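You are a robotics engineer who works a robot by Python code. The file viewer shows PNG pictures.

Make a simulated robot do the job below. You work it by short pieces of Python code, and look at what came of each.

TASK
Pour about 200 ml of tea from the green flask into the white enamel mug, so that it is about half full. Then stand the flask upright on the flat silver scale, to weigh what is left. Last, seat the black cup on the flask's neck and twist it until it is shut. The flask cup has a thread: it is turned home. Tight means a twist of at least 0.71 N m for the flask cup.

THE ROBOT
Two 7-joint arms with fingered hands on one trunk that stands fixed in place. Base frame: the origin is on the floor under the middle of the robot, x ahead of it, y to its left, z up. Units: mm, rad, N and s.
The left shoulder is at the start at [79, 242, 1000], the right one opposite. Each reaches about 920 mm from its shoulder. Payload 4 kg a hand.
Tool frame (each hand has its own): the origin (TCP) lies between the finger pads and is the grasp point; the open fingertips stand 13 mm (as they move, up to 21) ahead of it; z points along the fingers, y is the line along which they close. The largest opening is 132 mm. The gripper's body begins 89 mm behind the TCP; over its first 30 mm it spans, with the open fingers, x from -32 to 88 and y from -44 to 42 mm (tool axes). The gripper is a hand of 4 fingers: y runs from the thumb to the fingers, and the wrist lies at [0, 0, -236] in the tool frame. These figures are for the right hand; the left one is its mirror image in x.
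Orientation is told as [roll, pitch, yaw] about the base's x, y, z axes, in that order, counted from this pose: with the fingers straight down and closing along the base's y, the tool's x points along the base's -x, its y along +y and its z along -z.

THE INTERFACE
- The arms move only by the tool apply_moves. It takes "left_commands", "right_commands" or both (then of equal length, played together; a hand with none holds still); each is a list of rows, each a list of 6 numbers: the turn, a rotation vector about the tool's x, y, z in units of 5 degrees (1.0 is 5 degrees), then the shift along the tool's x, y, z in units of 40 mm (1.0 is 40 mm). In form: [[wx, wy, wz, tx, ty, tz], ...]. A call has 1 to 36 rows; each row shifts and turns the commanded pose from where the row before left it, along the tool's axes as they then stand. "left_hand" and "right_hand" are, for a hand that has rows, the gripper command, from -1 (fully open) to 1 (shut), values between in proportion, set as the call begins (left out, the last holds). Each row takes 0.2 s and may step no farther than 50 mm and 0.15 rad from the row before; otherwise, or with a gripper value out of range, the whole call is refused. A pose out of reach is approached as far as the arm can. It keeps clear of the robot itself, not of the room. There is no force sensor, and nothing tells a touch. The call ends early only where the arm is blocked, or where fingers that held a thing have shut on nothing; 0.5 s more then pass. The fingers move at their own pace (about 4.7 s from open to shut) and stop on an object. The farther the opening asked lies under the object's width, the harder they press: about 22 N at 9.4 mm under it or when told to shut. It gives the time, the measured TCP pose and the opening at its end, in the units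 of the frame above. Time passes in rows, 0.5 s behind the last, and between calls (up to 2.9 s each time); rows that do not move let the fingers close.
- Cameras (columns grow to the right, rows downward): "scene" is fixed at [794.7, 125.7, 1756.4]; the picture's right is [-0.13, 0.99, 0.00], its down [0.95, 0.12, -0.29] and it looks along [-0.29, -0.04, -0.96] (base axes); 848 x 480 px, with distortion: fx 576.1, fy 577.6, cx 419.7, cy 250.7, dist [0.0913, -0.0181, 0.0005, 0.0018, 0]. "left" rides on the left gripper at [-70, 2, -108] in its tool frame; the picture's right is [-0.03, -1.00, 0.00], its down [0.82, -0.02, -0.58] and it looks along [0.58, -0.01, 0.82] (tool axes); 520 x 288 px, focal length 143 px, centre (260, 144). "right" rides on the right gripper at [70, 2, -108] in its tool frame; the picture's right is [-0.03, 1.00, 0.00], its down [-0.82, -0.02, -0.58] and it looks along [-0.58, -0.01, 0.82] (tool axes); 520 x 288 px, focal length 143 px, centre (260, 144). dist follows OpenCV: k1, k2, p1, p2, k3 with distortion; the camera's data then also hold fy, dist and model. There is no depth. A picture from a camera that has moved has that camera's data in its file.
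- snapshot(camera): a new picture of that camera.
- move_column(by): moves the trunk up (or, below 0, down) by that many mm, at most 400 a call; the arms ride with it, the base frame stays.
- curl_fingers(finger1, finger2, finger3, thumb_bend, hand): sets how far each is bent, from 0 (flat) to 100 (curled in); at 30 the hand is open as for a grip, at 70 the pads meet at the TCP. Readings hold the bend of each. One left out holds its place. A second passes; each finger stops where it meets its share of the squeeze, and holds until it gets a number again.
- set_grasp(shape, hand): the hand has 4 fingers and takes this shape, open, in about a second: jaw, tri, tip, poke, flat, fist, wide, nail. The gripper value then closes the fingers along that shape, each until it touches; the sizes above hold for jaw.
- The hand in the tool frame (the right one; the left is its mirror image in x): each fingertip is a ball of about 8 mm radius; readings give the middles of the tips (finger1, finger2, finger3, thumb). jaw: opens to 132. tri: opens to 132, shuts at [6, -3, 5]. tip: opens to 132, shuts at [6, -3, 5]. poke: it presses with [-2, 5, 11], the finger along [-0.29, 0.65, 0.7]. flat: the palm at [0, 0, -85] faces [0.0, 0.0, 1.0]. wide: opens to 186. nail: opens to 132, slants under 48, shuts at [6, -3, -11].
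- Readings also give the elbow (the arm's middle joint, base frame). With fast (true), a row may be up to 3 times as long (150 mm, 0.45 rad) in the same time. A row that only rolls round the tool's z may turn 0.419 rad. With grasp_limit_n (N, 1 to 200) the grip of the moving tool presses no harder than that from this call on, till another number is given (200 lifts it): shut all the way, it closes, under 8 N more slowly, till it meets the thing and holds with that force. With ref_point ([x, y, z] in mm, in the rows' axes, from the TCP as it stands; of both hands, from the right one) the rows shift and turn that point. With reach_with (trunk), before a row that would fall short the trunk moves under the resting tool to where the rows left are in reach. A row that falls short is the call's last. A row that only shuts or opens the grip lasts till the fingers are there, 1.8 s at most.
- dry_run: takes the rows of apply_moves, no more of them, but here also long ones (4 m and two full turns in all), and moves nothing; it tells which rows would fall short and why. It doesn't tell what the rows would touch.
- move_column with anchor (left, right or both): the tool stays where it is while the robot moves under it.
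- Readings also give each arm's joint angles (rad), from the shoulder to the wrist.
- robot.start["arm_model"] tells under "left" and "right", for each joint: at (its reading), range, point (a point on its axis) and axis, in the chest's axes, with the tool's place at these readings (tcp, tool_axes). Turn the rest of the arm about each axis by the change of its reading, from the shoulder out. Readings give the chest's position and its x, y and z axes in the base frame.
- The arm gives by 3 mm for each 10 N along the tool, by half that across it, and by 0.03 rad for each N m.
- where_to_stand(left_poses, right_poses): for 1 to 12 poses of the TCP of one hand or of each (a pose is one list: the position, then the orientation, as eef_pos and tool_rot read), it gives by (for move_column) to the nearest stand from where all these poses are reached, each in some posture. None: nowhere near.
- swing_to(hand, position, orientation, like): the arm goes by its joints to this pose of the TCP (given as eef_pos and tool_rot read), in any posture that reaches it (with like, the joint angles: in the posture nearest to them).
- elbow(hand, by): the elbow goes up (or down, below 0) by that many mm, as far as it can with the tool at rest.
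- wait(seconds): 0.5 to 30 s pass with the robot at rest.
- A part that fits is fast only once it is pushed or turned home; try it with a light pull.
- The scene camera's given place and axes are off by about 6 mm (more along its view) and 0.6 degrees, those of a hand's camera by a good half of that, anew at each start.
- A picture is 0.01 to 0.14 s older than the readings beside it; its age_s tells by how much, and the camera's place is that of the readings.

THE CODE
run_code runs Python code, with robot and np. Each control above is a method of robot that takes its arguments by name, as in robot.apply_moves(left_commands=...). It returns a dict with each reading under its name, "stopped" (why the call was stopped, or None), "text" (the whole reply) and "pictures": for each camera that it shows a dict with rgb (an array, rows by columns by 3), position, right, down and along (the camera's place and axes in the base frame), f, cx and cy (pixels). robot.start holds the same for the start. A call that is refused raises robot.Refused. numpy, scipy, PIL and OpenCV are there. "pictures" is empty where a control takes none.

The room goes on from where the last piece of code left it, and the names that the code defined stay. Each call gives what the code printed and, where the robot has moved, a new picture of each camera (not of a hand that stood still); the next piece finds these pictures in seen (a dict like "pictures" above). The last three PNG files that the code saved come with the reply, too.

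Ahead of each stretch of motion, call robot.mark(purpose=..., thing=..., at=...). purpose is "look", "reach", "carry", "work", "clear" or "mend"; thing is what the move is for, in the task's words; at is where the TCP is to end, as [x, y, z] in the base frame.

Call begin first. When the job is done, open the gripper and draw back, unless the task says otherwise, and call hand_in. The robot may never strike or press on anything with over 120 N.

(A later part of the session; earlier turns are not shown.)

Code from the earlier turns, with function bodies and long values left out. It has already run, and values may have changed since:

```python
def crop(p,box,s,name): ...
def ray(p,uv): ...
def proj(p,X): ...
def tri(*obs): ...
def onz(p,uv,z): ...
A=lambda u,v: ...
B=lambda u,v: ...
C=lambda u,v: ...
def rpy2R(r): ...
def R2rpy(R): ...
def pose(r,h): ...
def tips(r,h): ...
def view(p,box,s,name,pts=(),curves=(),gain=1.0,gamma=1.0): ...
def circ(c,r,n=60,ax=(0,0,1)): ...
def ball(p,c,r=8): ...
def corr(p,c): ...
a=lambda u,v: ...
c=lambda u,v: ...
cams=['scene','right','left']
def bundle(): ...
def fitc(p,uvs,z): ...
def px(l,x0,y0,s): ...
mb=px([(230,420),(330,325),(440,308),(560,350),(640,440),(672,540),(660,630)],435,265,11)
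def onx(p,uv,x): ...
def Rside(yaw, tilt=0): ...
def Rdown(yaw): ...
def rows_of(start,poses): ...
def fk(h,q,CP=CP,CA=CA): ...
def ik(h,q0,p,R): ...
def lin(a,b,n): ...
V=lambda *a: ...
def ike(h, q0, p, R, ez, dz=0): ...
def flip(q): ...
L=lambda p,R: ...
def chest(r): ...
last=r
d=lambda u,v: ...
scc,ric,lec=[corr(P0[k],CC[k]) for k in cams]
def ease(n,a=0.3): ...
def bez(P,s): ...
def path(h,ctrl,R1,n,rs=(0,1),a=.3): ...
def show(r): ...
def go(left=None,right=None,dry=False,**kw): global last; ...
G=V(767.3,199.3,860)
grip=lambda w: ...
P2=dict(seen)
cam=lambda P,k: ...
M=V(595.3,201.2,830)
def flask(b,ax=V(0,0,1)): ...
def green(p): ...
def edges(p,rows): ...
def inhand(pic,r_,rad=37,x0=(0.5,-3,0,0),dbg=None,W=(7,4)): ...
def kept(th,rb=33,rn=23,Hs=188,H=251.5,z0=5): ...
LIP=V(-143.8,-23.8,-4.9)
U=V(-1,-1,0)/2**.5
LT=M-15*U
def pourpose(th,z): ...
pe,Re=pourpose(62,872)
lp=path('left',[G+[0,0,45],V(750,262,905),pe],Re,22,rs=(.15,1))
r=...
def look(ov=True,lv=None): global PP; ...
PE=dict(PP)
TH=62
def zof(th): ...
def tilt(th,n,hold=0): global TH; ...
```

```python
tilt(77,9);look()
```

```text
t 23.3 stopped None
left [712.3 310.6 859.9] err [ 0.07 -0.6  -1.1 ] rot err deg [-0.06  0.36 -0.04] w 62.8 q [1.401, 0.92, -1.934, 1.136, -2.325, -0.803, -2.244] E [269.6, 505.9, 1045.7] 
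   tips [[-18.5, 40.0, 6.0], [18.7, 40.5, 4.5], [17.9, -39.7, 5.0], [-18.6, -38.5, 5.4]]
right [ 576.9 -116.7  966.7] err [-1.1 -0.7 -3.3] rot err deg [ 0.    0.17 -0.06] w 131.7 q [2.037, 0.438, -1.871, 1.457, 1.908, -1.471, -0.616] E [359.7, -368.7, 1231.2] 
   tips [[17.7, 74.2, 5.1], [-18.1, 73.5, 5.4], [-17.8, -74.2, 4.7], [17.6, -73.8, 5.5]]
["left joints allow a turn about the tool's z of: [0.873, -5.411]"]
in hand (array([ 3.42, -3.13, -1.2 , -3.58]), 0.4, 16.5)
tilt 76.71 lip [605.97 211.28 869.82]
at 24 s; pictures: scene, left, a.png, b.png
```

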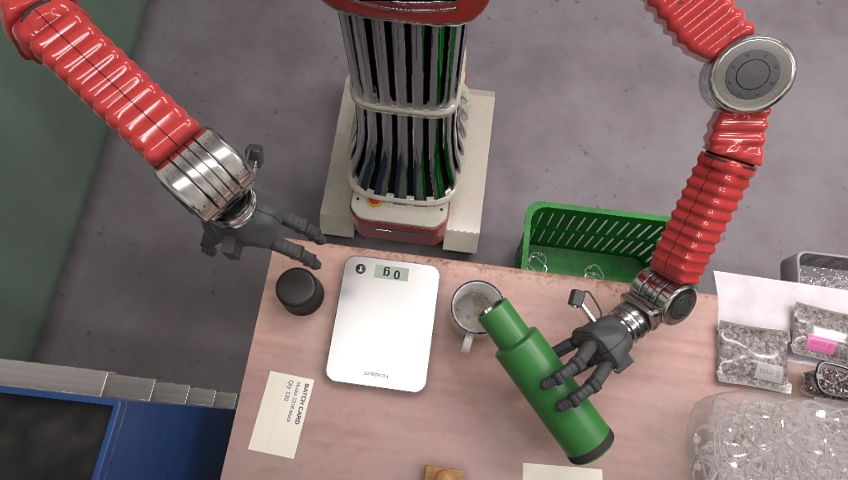

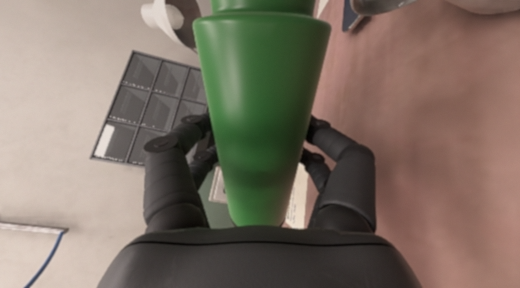

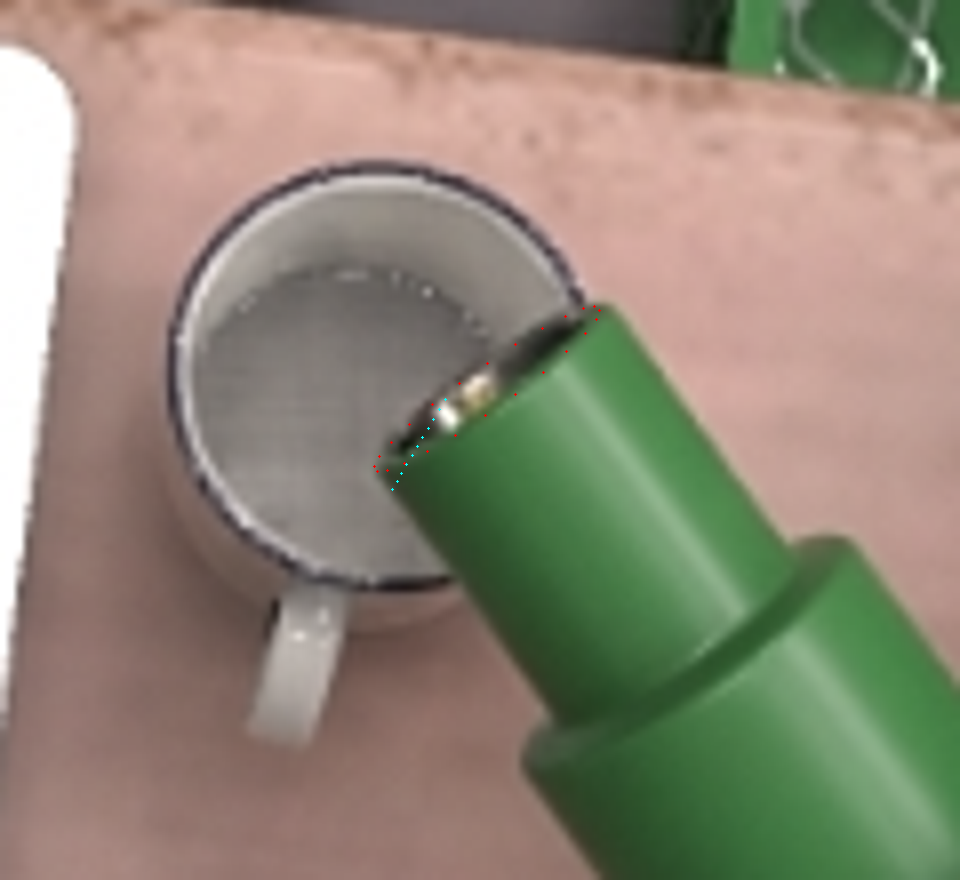

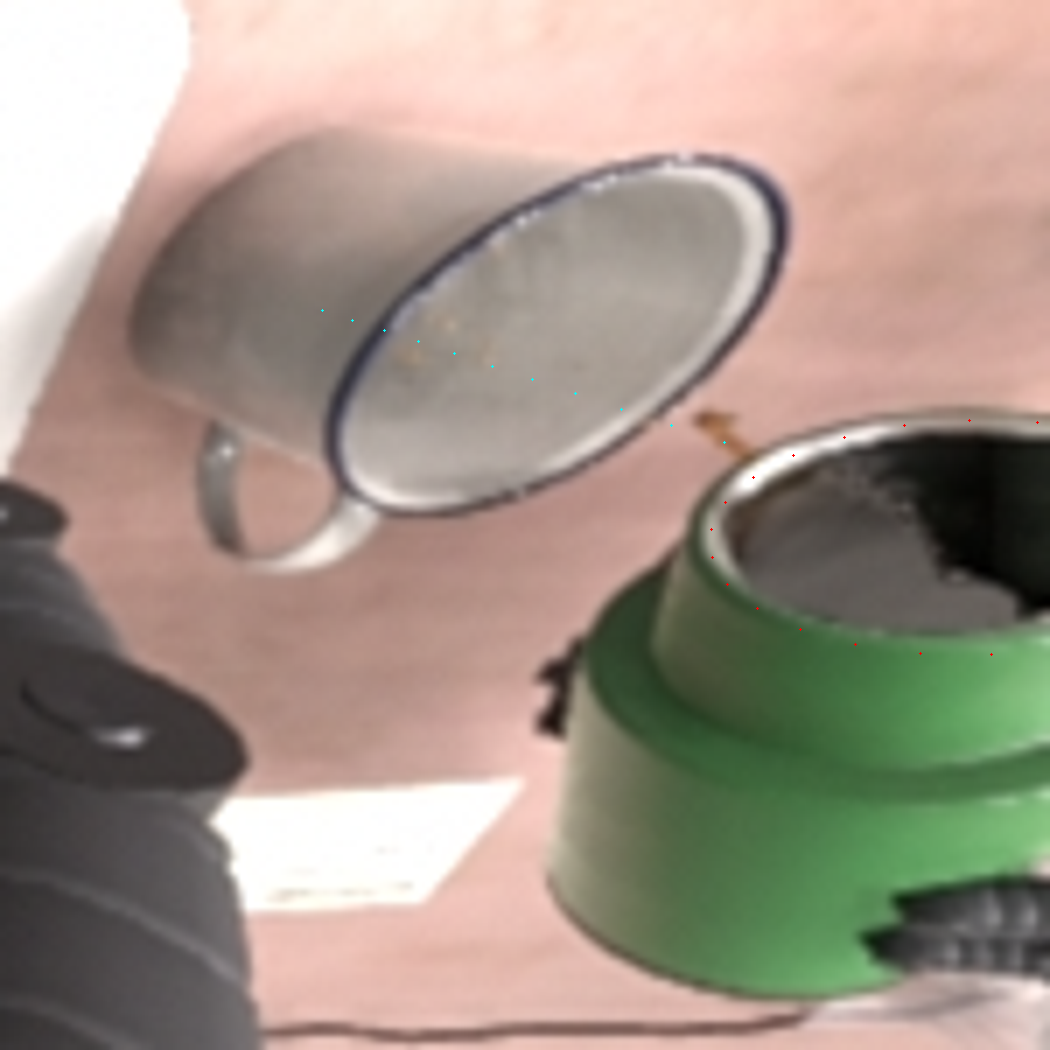

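```python
tilt(80.5,12,hold=3);look(ov=False)
```

```text
t 28.0 stopped None
left [712.4 311.  859.7] err [-0.04 -0.41 -1.3 ] rot err deg [ 0.23 -0.   -0.02] w 62.8 q [1.395, 0.923, -1.92, 1.134, -2.335, -0.798, -2.307] E [273.0, 508.4, 1046.7] 
   tips [[-18.5, 40.0, 6.0], [18.7, 40.5, 4.5], [17.9, -39.7, 5.0], [-18.6, -38.5, 5.4]]
right [ 576.8 -116.8  966.7] err [-1.2 -0.8 -3.3] rot err deg [ 0.    0.17 -0.06] w 131.7 q [2.037, 0.438, -1.871, 1.457, 1.908, -1.471, -0.618] E [359.7, -368.7, 1231.2] 
   tips [[17.7, 74.2, 5.1], [-18.1, 73.5, 5.4], [-17.8, -74.2, 4.7], [17.6, -73.8, 5.5]]
["left joints allow a turn about the tool's z of: [0.873, -5.411]"]
in hand (array([ 2.57, -1.22, -1.62, -5.04]), 0.55, 16.4)
tilt 80.66 lip [605.84 211.43 859.56]
at 29 s; pictures: scene, left, a.png, b.png
```

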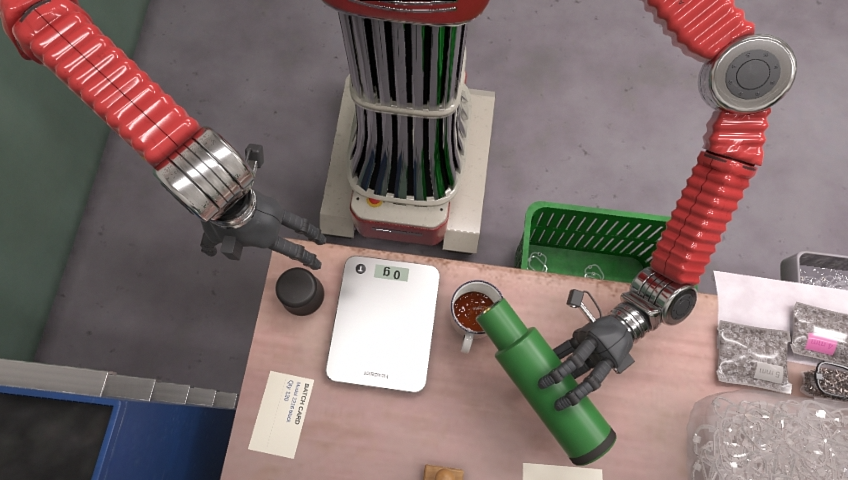

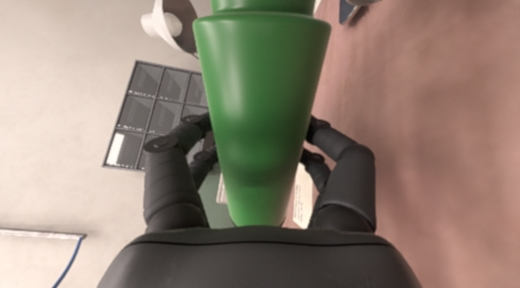

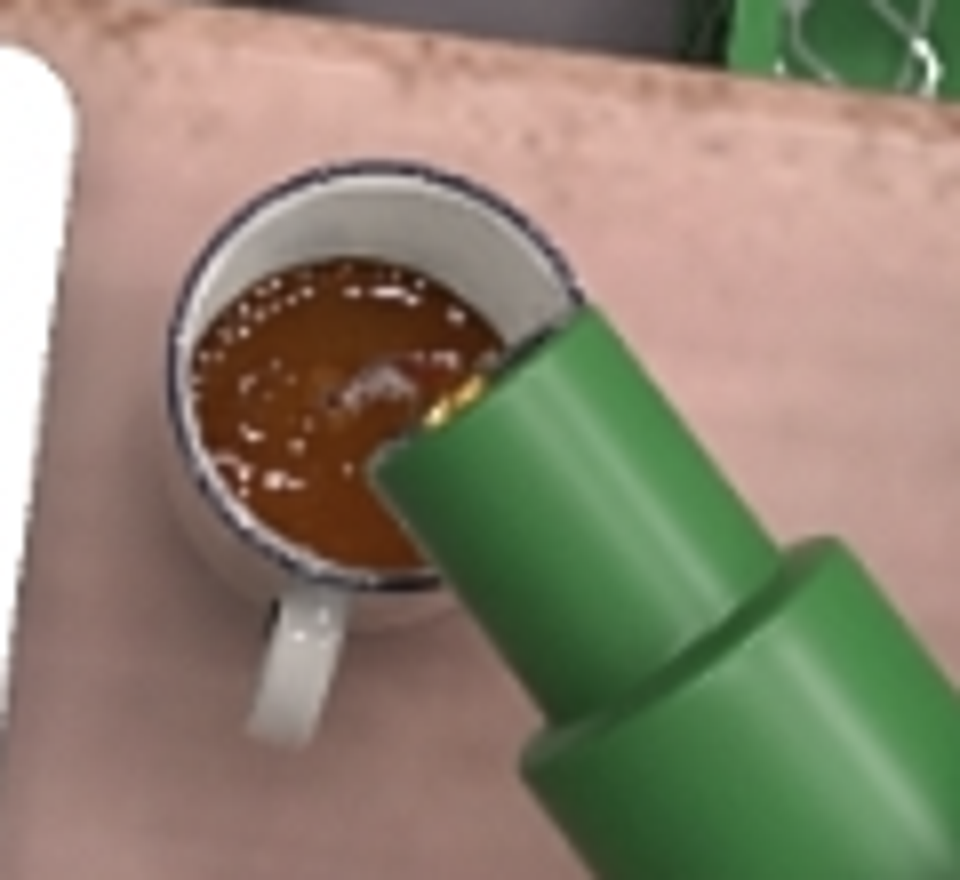

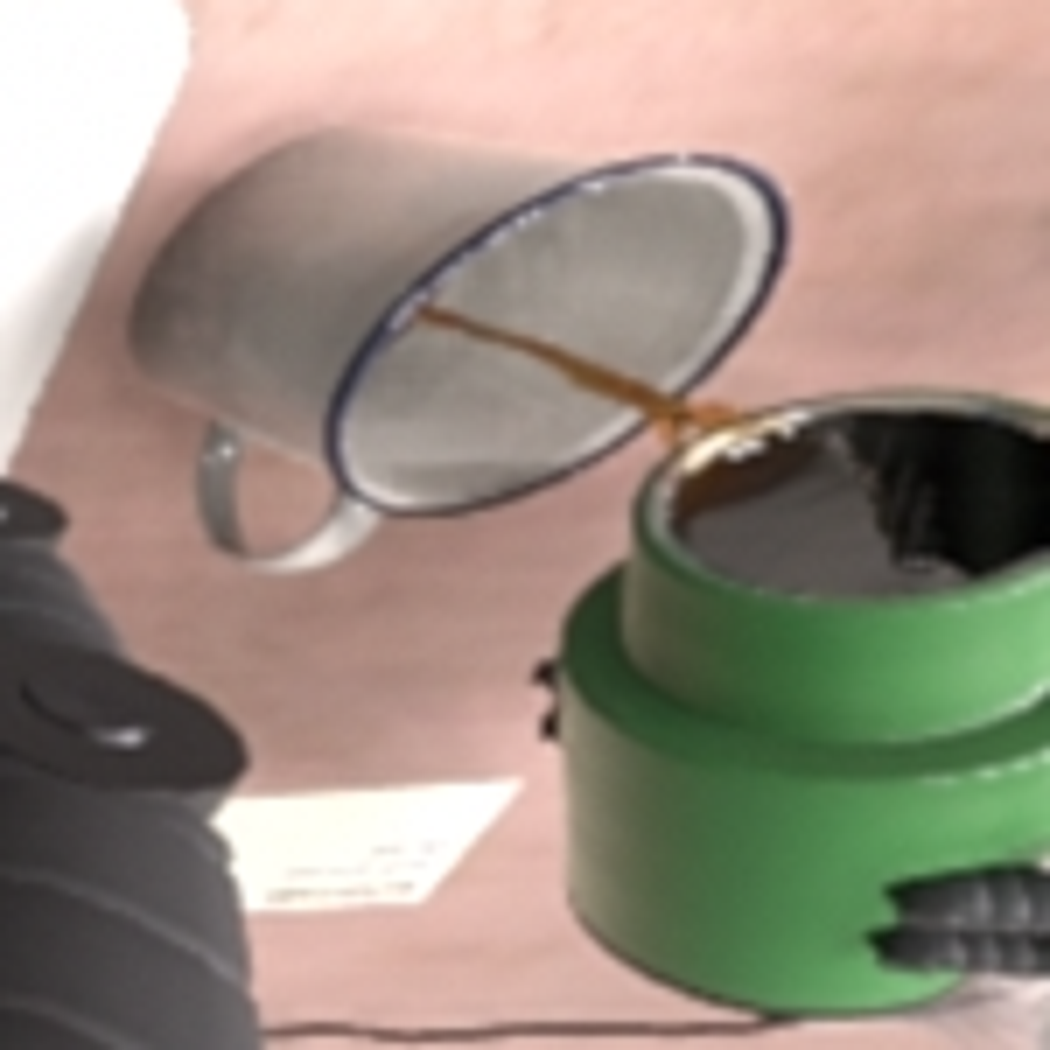

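```python
from scipy.ndimage import map_coordinates
def samp(p,X):
    uv=proj(p,X)-.5;return np.stack([map_coordinates(p['rgb'][...,i].astype(float),[uv[:,1],uv[:,0]],order=3) for i in range(3)],1)
def ringpts(p,c,z,r0=37,r1=49):
    out=[]
    for a in np.radians(np.arange(0,360,10)):
        rr=np.arange(r0,r1,.1);X=np.c_[c[0]+rr*np.cos(a),c[1]+rr*np.sin(a),np.full(len(rr),z)]
        s=samp(p,X)[:,0];k=np.argmin(s)
        if 3<k<len(rr)-3: out.append(proj(p,X[k])[0])
    return out
rs_=ringpts(cam(P2,'scene'),M,829);rr_=ringpts(cam(P2,'right'),M,829)
for z in (828,829,830,831):print(z,fitc(cam(P2,'scene'),rs_,z),fitc(cam(P2,'right'),rr_,z))
pr2=cam(P2,'right')
inner=px([(660,180),(715,190),(745,235),(730,295),(680,360),(620,415),(540,465),(460,490),(410,490)],370,50,7)
bot=px([(130,325),(150,270),(200,205),(260,155),(320,130),(140,360)],370,50,7)
for z in (826,828,830):print('inner',z,fitc(pr2,inner,z))
for z in (751.5,754):print('bottom',z,fitc(pr2,bot,z))
for q in px([(400,137),(560,162),(190,400),(310,462)],370,50,7):
    o,dd=ray(pr2,q);n=np.cross(dd,[0,0,1]);n/=np.linalg.norm(n);print('wall',n@(o-V(595.3,200.5,0)))
look(ov=False)
def level(p,c,rin,angs,z0=745,z1=822):
    out=[]
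    for a in np.radians(angs):
        zz=np.arange(z0,z1,.2);X=np.c_[np.full(len(zz),c[0]+rin*np.cos(a)),np.full(len(zz),c[1]+rin*np.sin(a)),zz]
        s=samp(p,X);b=s[:,2];k=len(zz)-1
        lo=np.percentile(b,8)
        while k>0 and b[k]>lo+25:k-=1
        hi=b[min(len(b)-1,k+int((14 if 'dist' in p else 4)/.2))];th=(hi+lo)/2
        while k<len(b)-1 and b[k]<th:k+=1
        out.append(zz[k])
    return np.array(out)
for rin in (39,40,41):print(rin,level(cam(PP,'scene'),(595.8,201.6),rin,np.arange(150,230,10)))
view(cam(PE,'left'),(340,0,520,120),6,'c.png',curves=[circ(V(595.3,201.2,z),r_,120) for z,r_ in ((752,41),(790,42),(830,43))])
```

```text
828 [596.   201.11  43.  ] [596.47 200.04  43.25]
829 [596.22 201.03  42.95] [596.1  198.74  43.07]
830 [596.43 200.95  42.91] [595.74 197.44  42.89]
831 [596.64 200.87  42.86] [595.37 196.13  42.72]
inner 826 [595.46 200.24  38.12]
inner 828 [594.73 197.66  37.81]
inner 830 [594.01 195.08  37.5 ]
bottom 751.5 [595.43 202.01  40.14]
bottom 754 [594.74 199.53  39.83]
wall -37.70885772694572
wall -37.712811603996144
wall 39.632161127395364
wall 40.930546162322024
in hand (array([ 2.83, -1.09, -1.64, -4.43]), 0.49, 15.9)
tilt 80.66 lip [605.84 211.43 859.56]
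39 [773.6 772.2 772.8 773.8 772.8 775.6 771.  772. ]
40 [770.2 768.4 768.8 769.6 768.6 769.4 766.2 761.6]
41 [766.2 764.4 765.  765.4 764.4 761.8 761.4 757.6]
at 33 s; pictures: a.png, b.png, c.png
```

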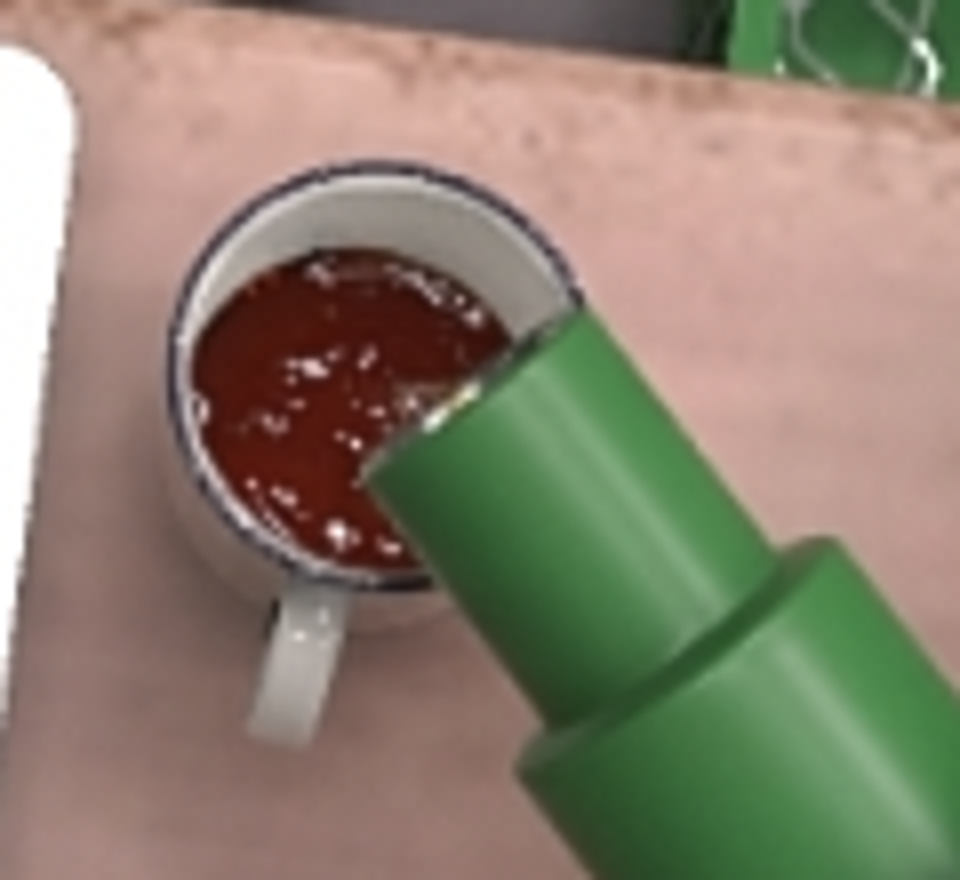

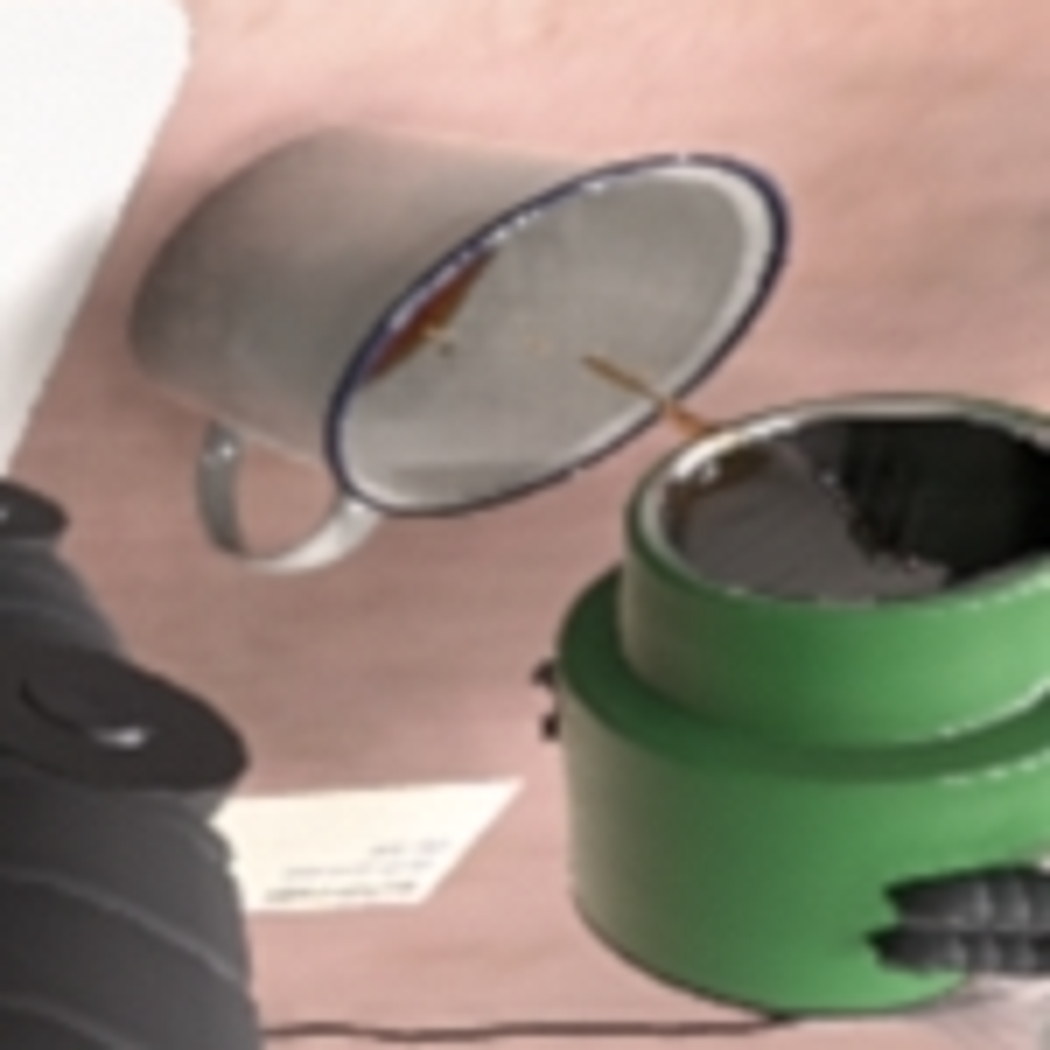

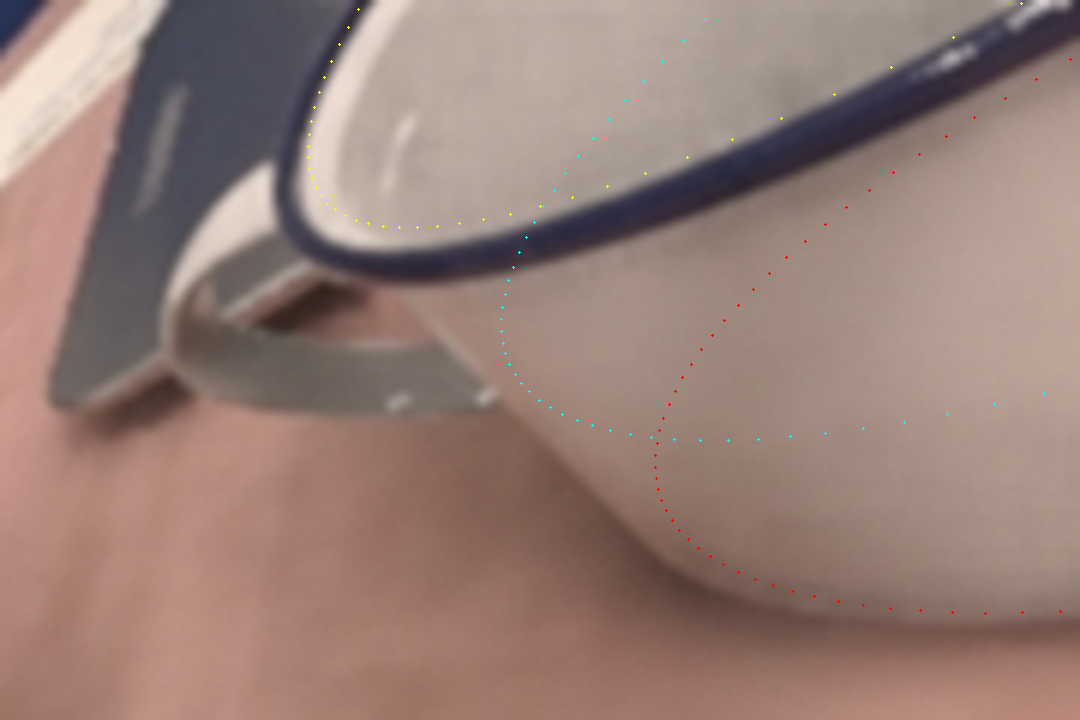

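```python
RC=dict(cam(P2,'right'))
def meas():
    pr_=dict(RC);pr_['rgb']=PP['right']['rgb'];ps=cam(PP,'scene')
    for rin in (38,39,40):
        a=level(ps,(596,201.1),rin,np.arange(150,215,8));b=level(pr_,(596.47,200.04),rin,np.arange(50,100,8),z0=772)
        print(rin,'scene',np.median(a).round(1),'right',b,'ml',round(np.pi*rin**2*(np.median(a)-754.5)/1000),round(np.pi*rin**2*(np.median(b)-754.5)/1000))
look(ov=False);meas()
ps=cam(P2,'scene');print('floor',[ (z,np.mean([np.linalg.norm(onz(scc,q,z)[:2]-[596,201.1]) for q in mb]).round(1),np.std([np.linalg.norm(onz(scc,q,z)[:2]-[596,201.1]) for q in mb]).round(2)) for z in (752,755,758,761,764,767)])
```

```text
in hand (array([ 2.34, -2.59, -1.22, -3.23]), 0.41, 15.9)
tilt 80.66 lip [605.84 211.43 859.56]
38 scene 779.2 right [778.8 787.4 784.8 821.8 821.8 821.8 821.8] ml 112 305
39 scene 774.6 right [813.  804.4 821.8 821.8 821.8 821.8 821.8] ml 96 322
40 scene 770.4 right [814.  804.6 821.8 821.8 821.8 821.8 821.8] ml 80 338
floor [(752, np.float64(39.6), np.float64(1.12)), (755, np.float64(39.1), np.float64(0.95)), (758, np.float64(38.6), np.float64(0.79)), (761, np.float64(38.1), np.float64(0.65)), (764, np.float64(37.6), np.float64(0.56)), (767, np.float64(37.1), np.float64(0.55))]
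at 37 s; pictures: a.png, b.png
```

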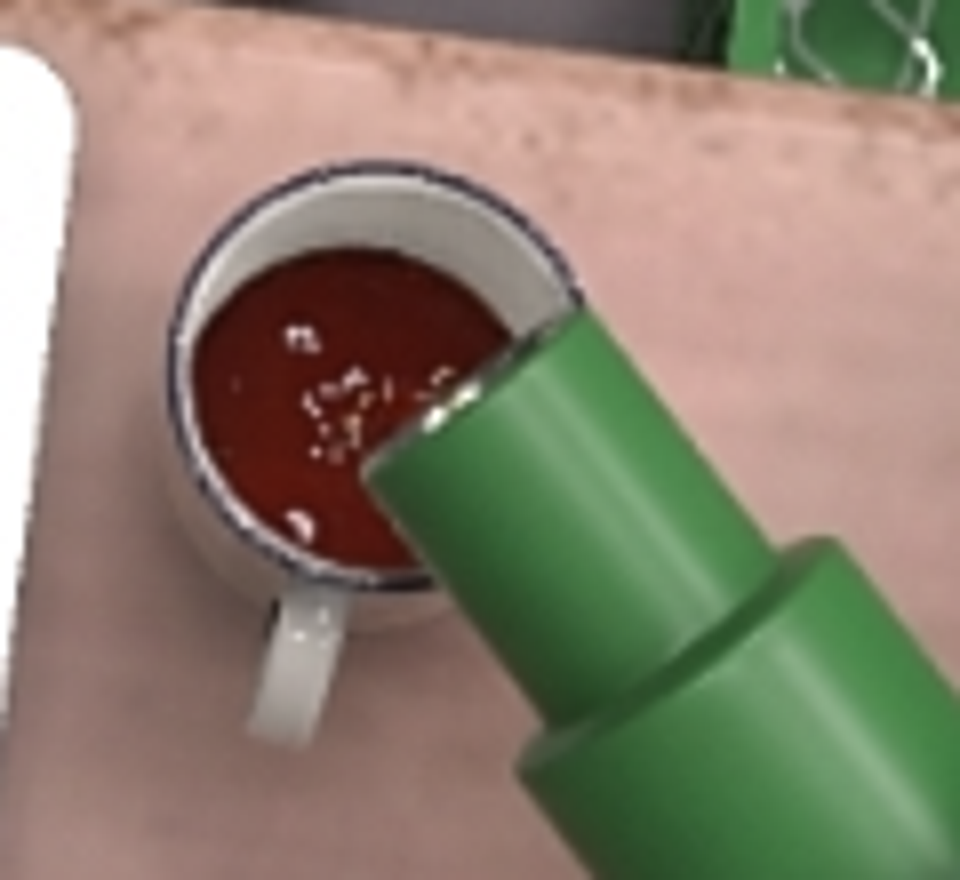

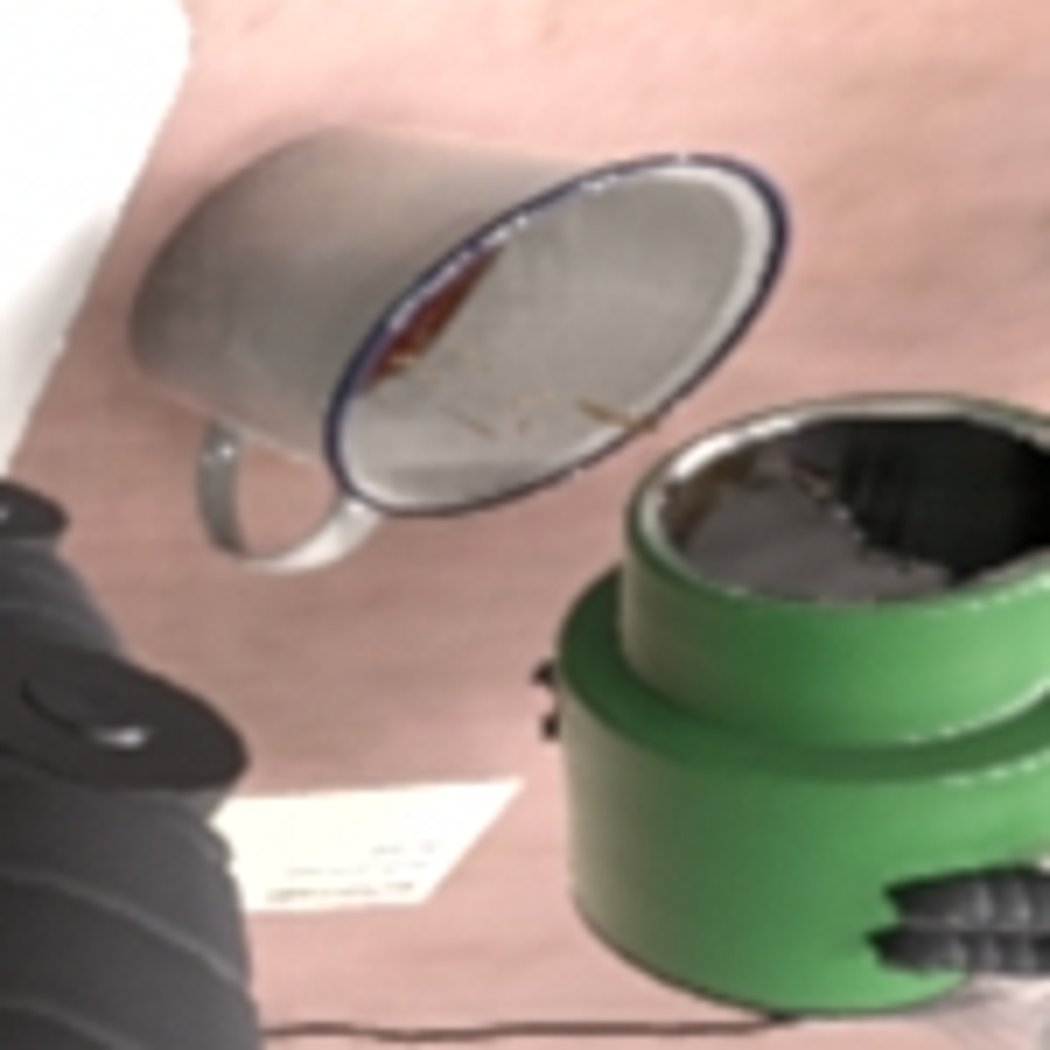

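```python
def lev_r(rgb,rin=38.8):
    p=dict(RC);p['rgb']=rgb;out=[]
    for a in np.radians(np.arange(45,110,5)):
        zz=np.arange(770,815,.2);X=np.c_[np.full(len(zz),596.47+rin*np.cos(a)),np.full(len(zz),200.04+rin*np.sin(a)),zz]
        g=samp(p,X)[:,1];th=(np.percentile(g,85)+28)/2;m=g<th
        ks=[k for k in range(10,len(zz)) if m[k-10:k+1].all()]
        if ks: out.append(zz[ks[-1]])
    return float(np.median(out)),np.array(out)
z0=lev_r(PP['right']['rgb']);print(z0)
assert 775<z0[0]<782
tilt(83.5,9)
hist=[]
for i in range(14):
    s=robot.snapshot(camera='right');z=lev_r(s['pictures']['right']['rgb'])[0];hist.append(s['pictures']['right']);print(s.get('t'),round(z,1),end=' | ')
    if z>=795.3:break
    if i>=3: robot.wait(seconds=0.5)
    if i>=9:break
if z>=793.5: tilt(72,6)
look(ov=False);print(lev_r(PP['right']['rgb']));meas()
```

```text
(773.4000000000008, array([773.2, 773.6, 774. , 774. , 773.8, 773. , 772.8, 772.8, 772.6, 773. , 773.6, 773.6]))
Traceback (most recent call last):
  File "code29", line 11, in <module>
    assert 775<z0[0]<782
           ^^^^^^^^^^^^^
AssertionError
at 37 s; pictures: none, as the robot has not moved
```

```python
tilt(84.1,9)
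hist=[]
for i in range(14):
    s=robot.snapshot(camera='right');z=lev_r(s['pictures']['right']['rgb'],39.5)[0];hist.append(s['pictures']['right']);print(s.get('t'),round(z,1),end=' | ')
    if z>=794.3:break
    if i>=9:break
    robot.wait(seconds=0.5)
if z>=793: tilt(72,6)
look(ov=False);print(lev_r(PP['right']['rgb'],39.5));meas()
```

```text
t 39.8 stopped None
left [713.5 310.8 861.5] err [ 1.26 -0.42  0.5 ] rot err deg [ 0.07  0.15 -0.01] w 62.8 q [1.389, 0.925, -1.906, 1.138, -2.346, -0.792, -2.361] E [273.2, 508.7, 1043.4] 
   tips [[-18.5, 40.0, 6.0], [18.7, 40.5, 4.5], [17.9, -39.7, 5.0], [-18.6, -38.5, 5.4]]
right [ 576.9 -116.8  966.7] err [-1.1 -0.8 -3.3] rot err deg [ 0.    0.17 -0.06] w 131.7 q [2.037, 0.438, -1.871, 1.457, 1.908, -1.471, -0.618] E [359.7, -368.7, 1231.2] 
   tips [[17.7, 74.2, 5.1], [-18.1, 73.5, 5.4], [-17.8, -74.2, 4.7], [17.6, -73.8, 5.5]]
["left joints allow a turn about the tool's z of: [0.873, -5.411]"]
None 782.2 | None 786.0 | None 788.6 | None 790.8 | None 791.6 | None 793.6 | None 794.2 | None 794.2 | None 795.6 | t 50.6 stopped None
left [712.2 309.5 862. ] err [ 0.92 -0.75  1.  ] rot err deg [-0.05  0.18 -0.02] w 62.4 q [1.403, 0.925, -1.934, 1.148, -2.318, -0.798, -2.171] E [274.3, 508.8, 1047.3] 
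   tips [[-18.5, 40.0, 6.0], [18.7, 40.5, 4.5], [17.9, -39.7, 5.0], [-18.6, -38.5, 5.4]]
right [ 576.8 -116.9  966.8] err [-1.2 -0.9 -3.2] rot err deg [ 0.    0.17 -0.06] w 131.7 q [2.037, 0.438, -1.871, 1.457, 1.908, -1.471, -0.618] E [359.7, -368.7, 1231.2] 
   tips [[17.7, 74.2, 5.1], [-18.1, 73.5, 5.4], [-17.8, -74.2, 4.7], [17.6, -73.8, 5.5]]
["left joints allow a turn about the tool's z of: [1.047, -5.236]"]
in hand (array([ 1.91, -2.85, -1.27, -3.76]), 0.35, 16.1)
tilt 71.84 lip [606.86 211.11 884.22]
(795.4000000000058, array([795.8, 795.4, 793.6, 794.2, 794.2, 795. , 794. , 794.8, 795.8, 795.6, 796.2, 796.8, 797.2]))
38 scene 802.2 right [798.4 798.8 795.2 794.2 794.2 793.6 794.4] ml 216 181
39 scene 798.4 right [797.8 798.2 794.4 793.4 793.4 792.8 793.6] ml 210 187
40 scene 794.6 right [797.  797.4 793.4 792.6 792.6 792.2 792.6] ml 202 192
at 51 s; pictures: scene, left, a.png, b.png
```

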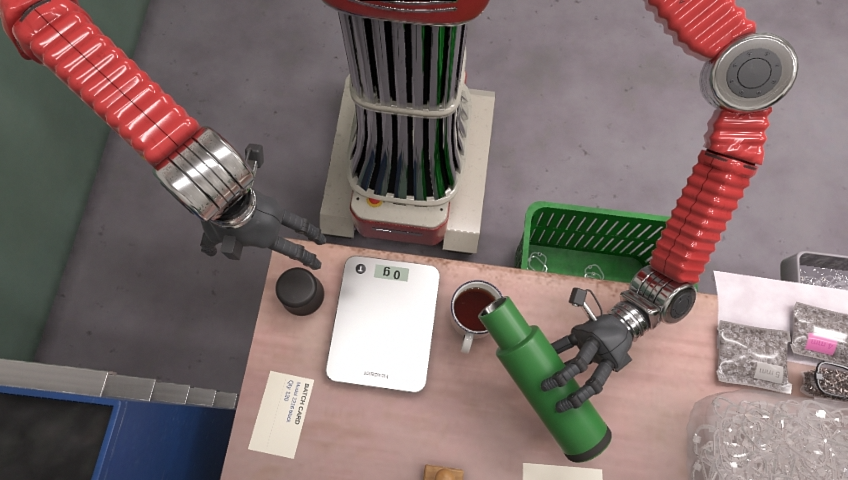

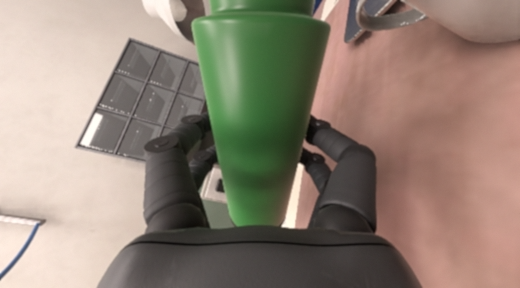

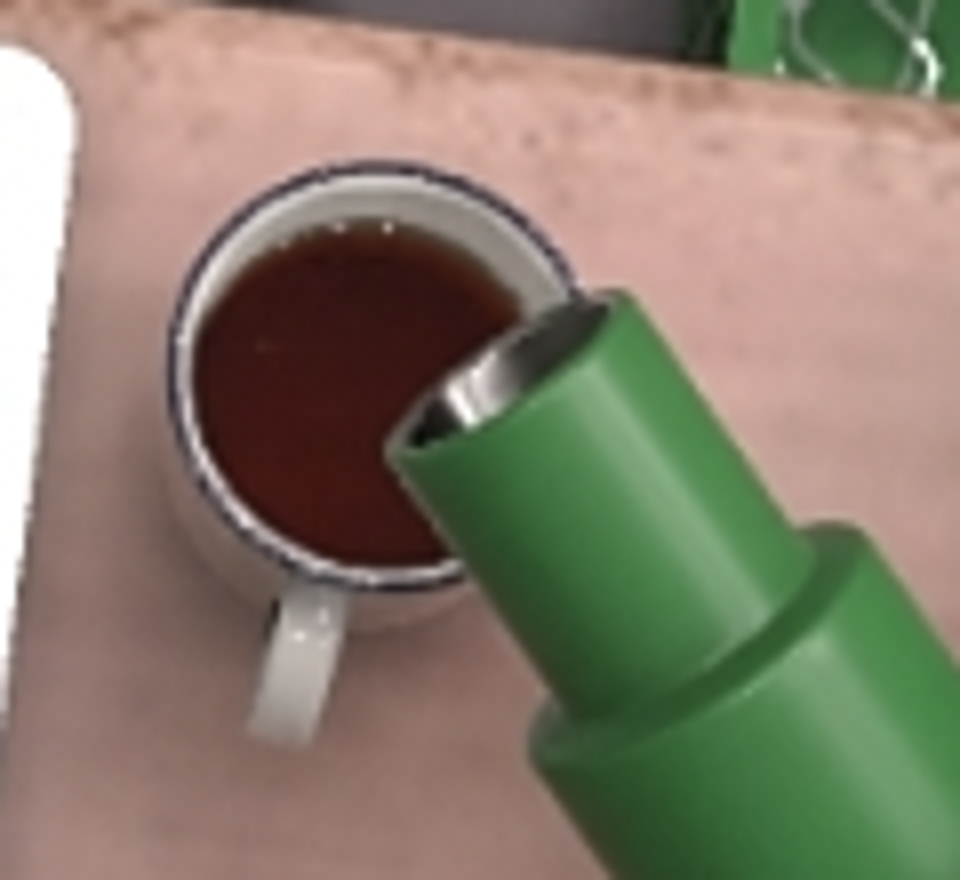

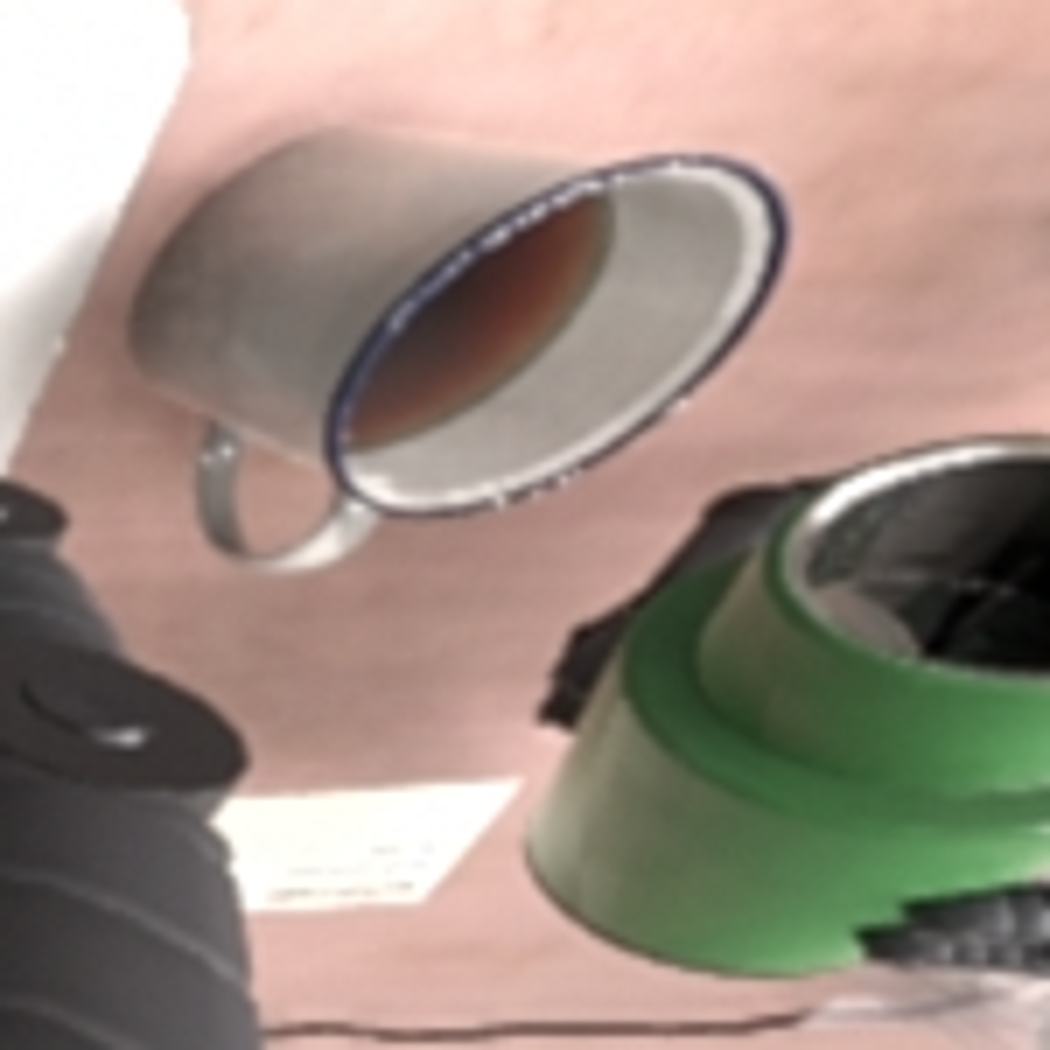

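```python
FS=V(618,35,769.3);YS=-33
Rs=Rside(YS);TS=FS-Rs@V(108.6,2,-4.9);print(TS)
lp=path('left',[V(745,290,925),V(790,130,915),V(665,45,925),TS+[0,0,7]],Rs,26,rs=(0,1))
ss=ease(26)
sm=lambda x:(lambda y:y*y*(3-2*y))(np.clip(x,0,1))
lp=[(p,Rside(-45+(YS+45)*sm((i+1-10)/15),72*(1-sm((i+1)/16)))) for i,(p,R) in enumerate(lp)]
mugpts=np.vstack([circ(V(596,201,z),44,40) for z in (760,795,829)]+[np.array([[x,191,z] for x in (645,657,670) for z in (775,800,822)])])
def clr(p,R):
    X=(mugpts-p)@R
    df=np.hypot(np.maximum(np.hypot(X[:,1]-2,X[:,2]+5)-37,0),np.maximum(np.maximum(X[:,0]-109,-143-X[:,0]),0)).min()
    def box(lo,hi): return np.linalg.norm(np.maximum(np.maximum(np.array(lo)-X,X-np.array(hi)),0),axis=1).min()
    return round(df),round(min(box((-30,-72,-90),(30,72,15)),box((-35,-48,-280),(48,48,-85)),box((-90,-15,-140),(-30,15,-95))))
for p,R in lp: print(p,np.degrees(np.arccos(-R[2,0])).round(),clr(p,R),circ(p+R@V(108.6,2,-4.9),37,ax=R[:,0])[:,2].min().round())
go(lp,dry=True);
```

```text
[621.02  30.65 877.9 ]
[712.28 309.6  862.88] 71.0 (34, 64) 795.0
[714.4  307.95 866.65] 69.0 (42, 63) 795.0
[717.64 304.73 872.01] 65.0 (52, 59) 795.0
[721.88 299.24 878.43] 61.0 (65, 53) 795.0
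[726.78 290.88 885.27] 55.0 (77, 48) 795.0
[731.85 279.35 891.95] 49.0 (86, 47) 795.0
[736.52 264.55 898.08] 43.0 (90, 49) 795.0
[740.09 247.03 903.3 ] 36.0 (85, 45) 795.0
[741.95 228.75 907.26] 29.0 (76, 35) 795.0
[742.09 210.19 910.22] 23.0 (64, 28) 797.0
[740.53 191.57 912.37] 17.0 (51, 30) 798.0
[737.29 173.11 913.84] 11.0 (40, 28) 800.0
[732.4  154.98 914.71] 7.0 (34, 32) 803.0
[725.89 137.34 915.03] 3.0 (36, 36) 805.0
[717.83 120.36 914.82] 1.0 (43, 37) 806.0
[708.29 104.18 914.07] 0.0 (53, 37) 805.0
[697.35  88.94 912.72] nan (63, 36) 804.0
[685.14  74.79 910.69] 0.0 (68, 34) 802.0
[671.96  62.03 907.85] 0.0 (72, 31) 799.0
[659.42  51.82 904.42] nan (76, 27) 796.0
[648.24  44.11 900.56] 0.0 (79, 24) 792.0
[638.79  38.54 896.48] 0.0 (82, 27) 788.0
[631.31  34.77 892.44] 0.0 (84, 31) 784.0
[625.9   32.43 888.87] 0.0 (85, 34) 780.0
[622.53  31.16 886.22] 0.0 (86, 32) 778.0
[621.02  30.65 884.9 ] 0.0 (86, 32) 776.0
every row is in reach
left fingertips at the last pose, as now bent (base frame): [[647.0, 61.0, 903.0], [647.0, 61.0, 867.0], [603.0, -6.0, 867.0], [604.0, -5.0, 903.0]]
at 51 s; pictures: scene
```

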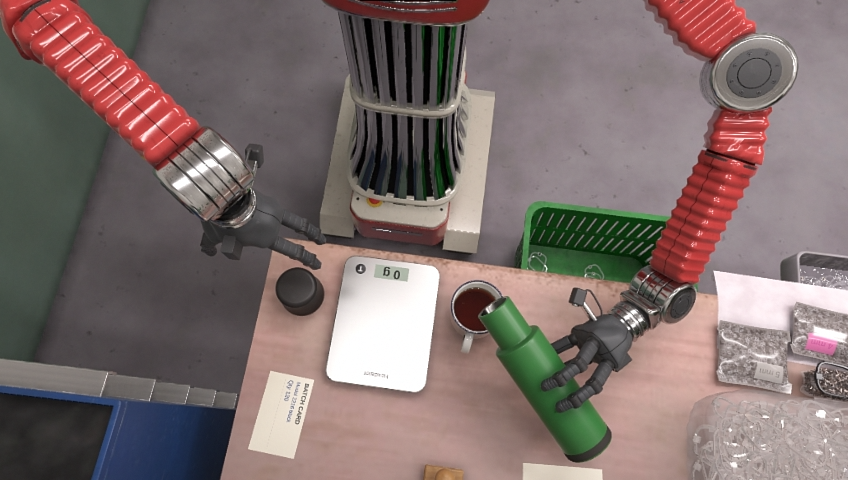

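```python
robot.mark(purpose="carry",thing="green flask",at=list(TS))
r=go(lp)
def snap():
    global PP
    PP={k:robot.snapshot(camera=k)['pictures'][k] for k in cams}
snap();print(inhand(PP['left'],last,36.5,x0=(1.6,-4.4,0,-2)))
t,R=pose(last,'left');b=t+R@V(108.6,2,-4.9)
def flask(b,ax=V(0,0,1)): return [circ(b,37,ax=ax),circ(b+190*ax,37,ax=ax),circ(b+251.5*ax,25.8,ax=ax)]
cs=flask(b,-R[:,0])
view(cam(PP,'scene'),(320,230,530,400),5,'a.png',curves=cs)
view(cam(PP,'right'),(280,30,520,288),4,'b.png',curves=cs)
```

```text
t 56.2 stopped None
left [621.8  30.2 884.3] err [ 0.78 -0.45 -0.6 ] rot err deg [-0.18  0.12 -0.23] w 62.6 q [1.335, 0.689, -1.84, 1.89, -0.806, -0.806, -2.625] E [319.4, 443.9, 1015.5] 
   tips [[-17.2, 41.5, 4.9], [18.0, 40.9, 5.9], [17.4, -38.7, 3.9], [-18.1, -38.1, 3.7]]
right [ 576.7 -117.   966.8] err [-1.3 -1.  -3.2] rot err deg [ 0.    0.17 -0.06] w 131.7 q [2.039, 0.438, -1.871, 1.457, 1.909, -1.473, -0.618] E [362.3, -364.1, 1228.2] 
   tips [[17.7, 74.2, 5.1], [-18.1, 73.5, 5.4], [-17.8, -74.2, 4.7], [17.6, -73.8, 5.5]]
["left joints allow a turn about the tool's z of: [0.873, -6.283]"]
(array([ 2.85, -3.84, -0.86, -4.47]), 0.29, 15.2)
at 56 s; pictures: scene, left, a.png, b.png
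```

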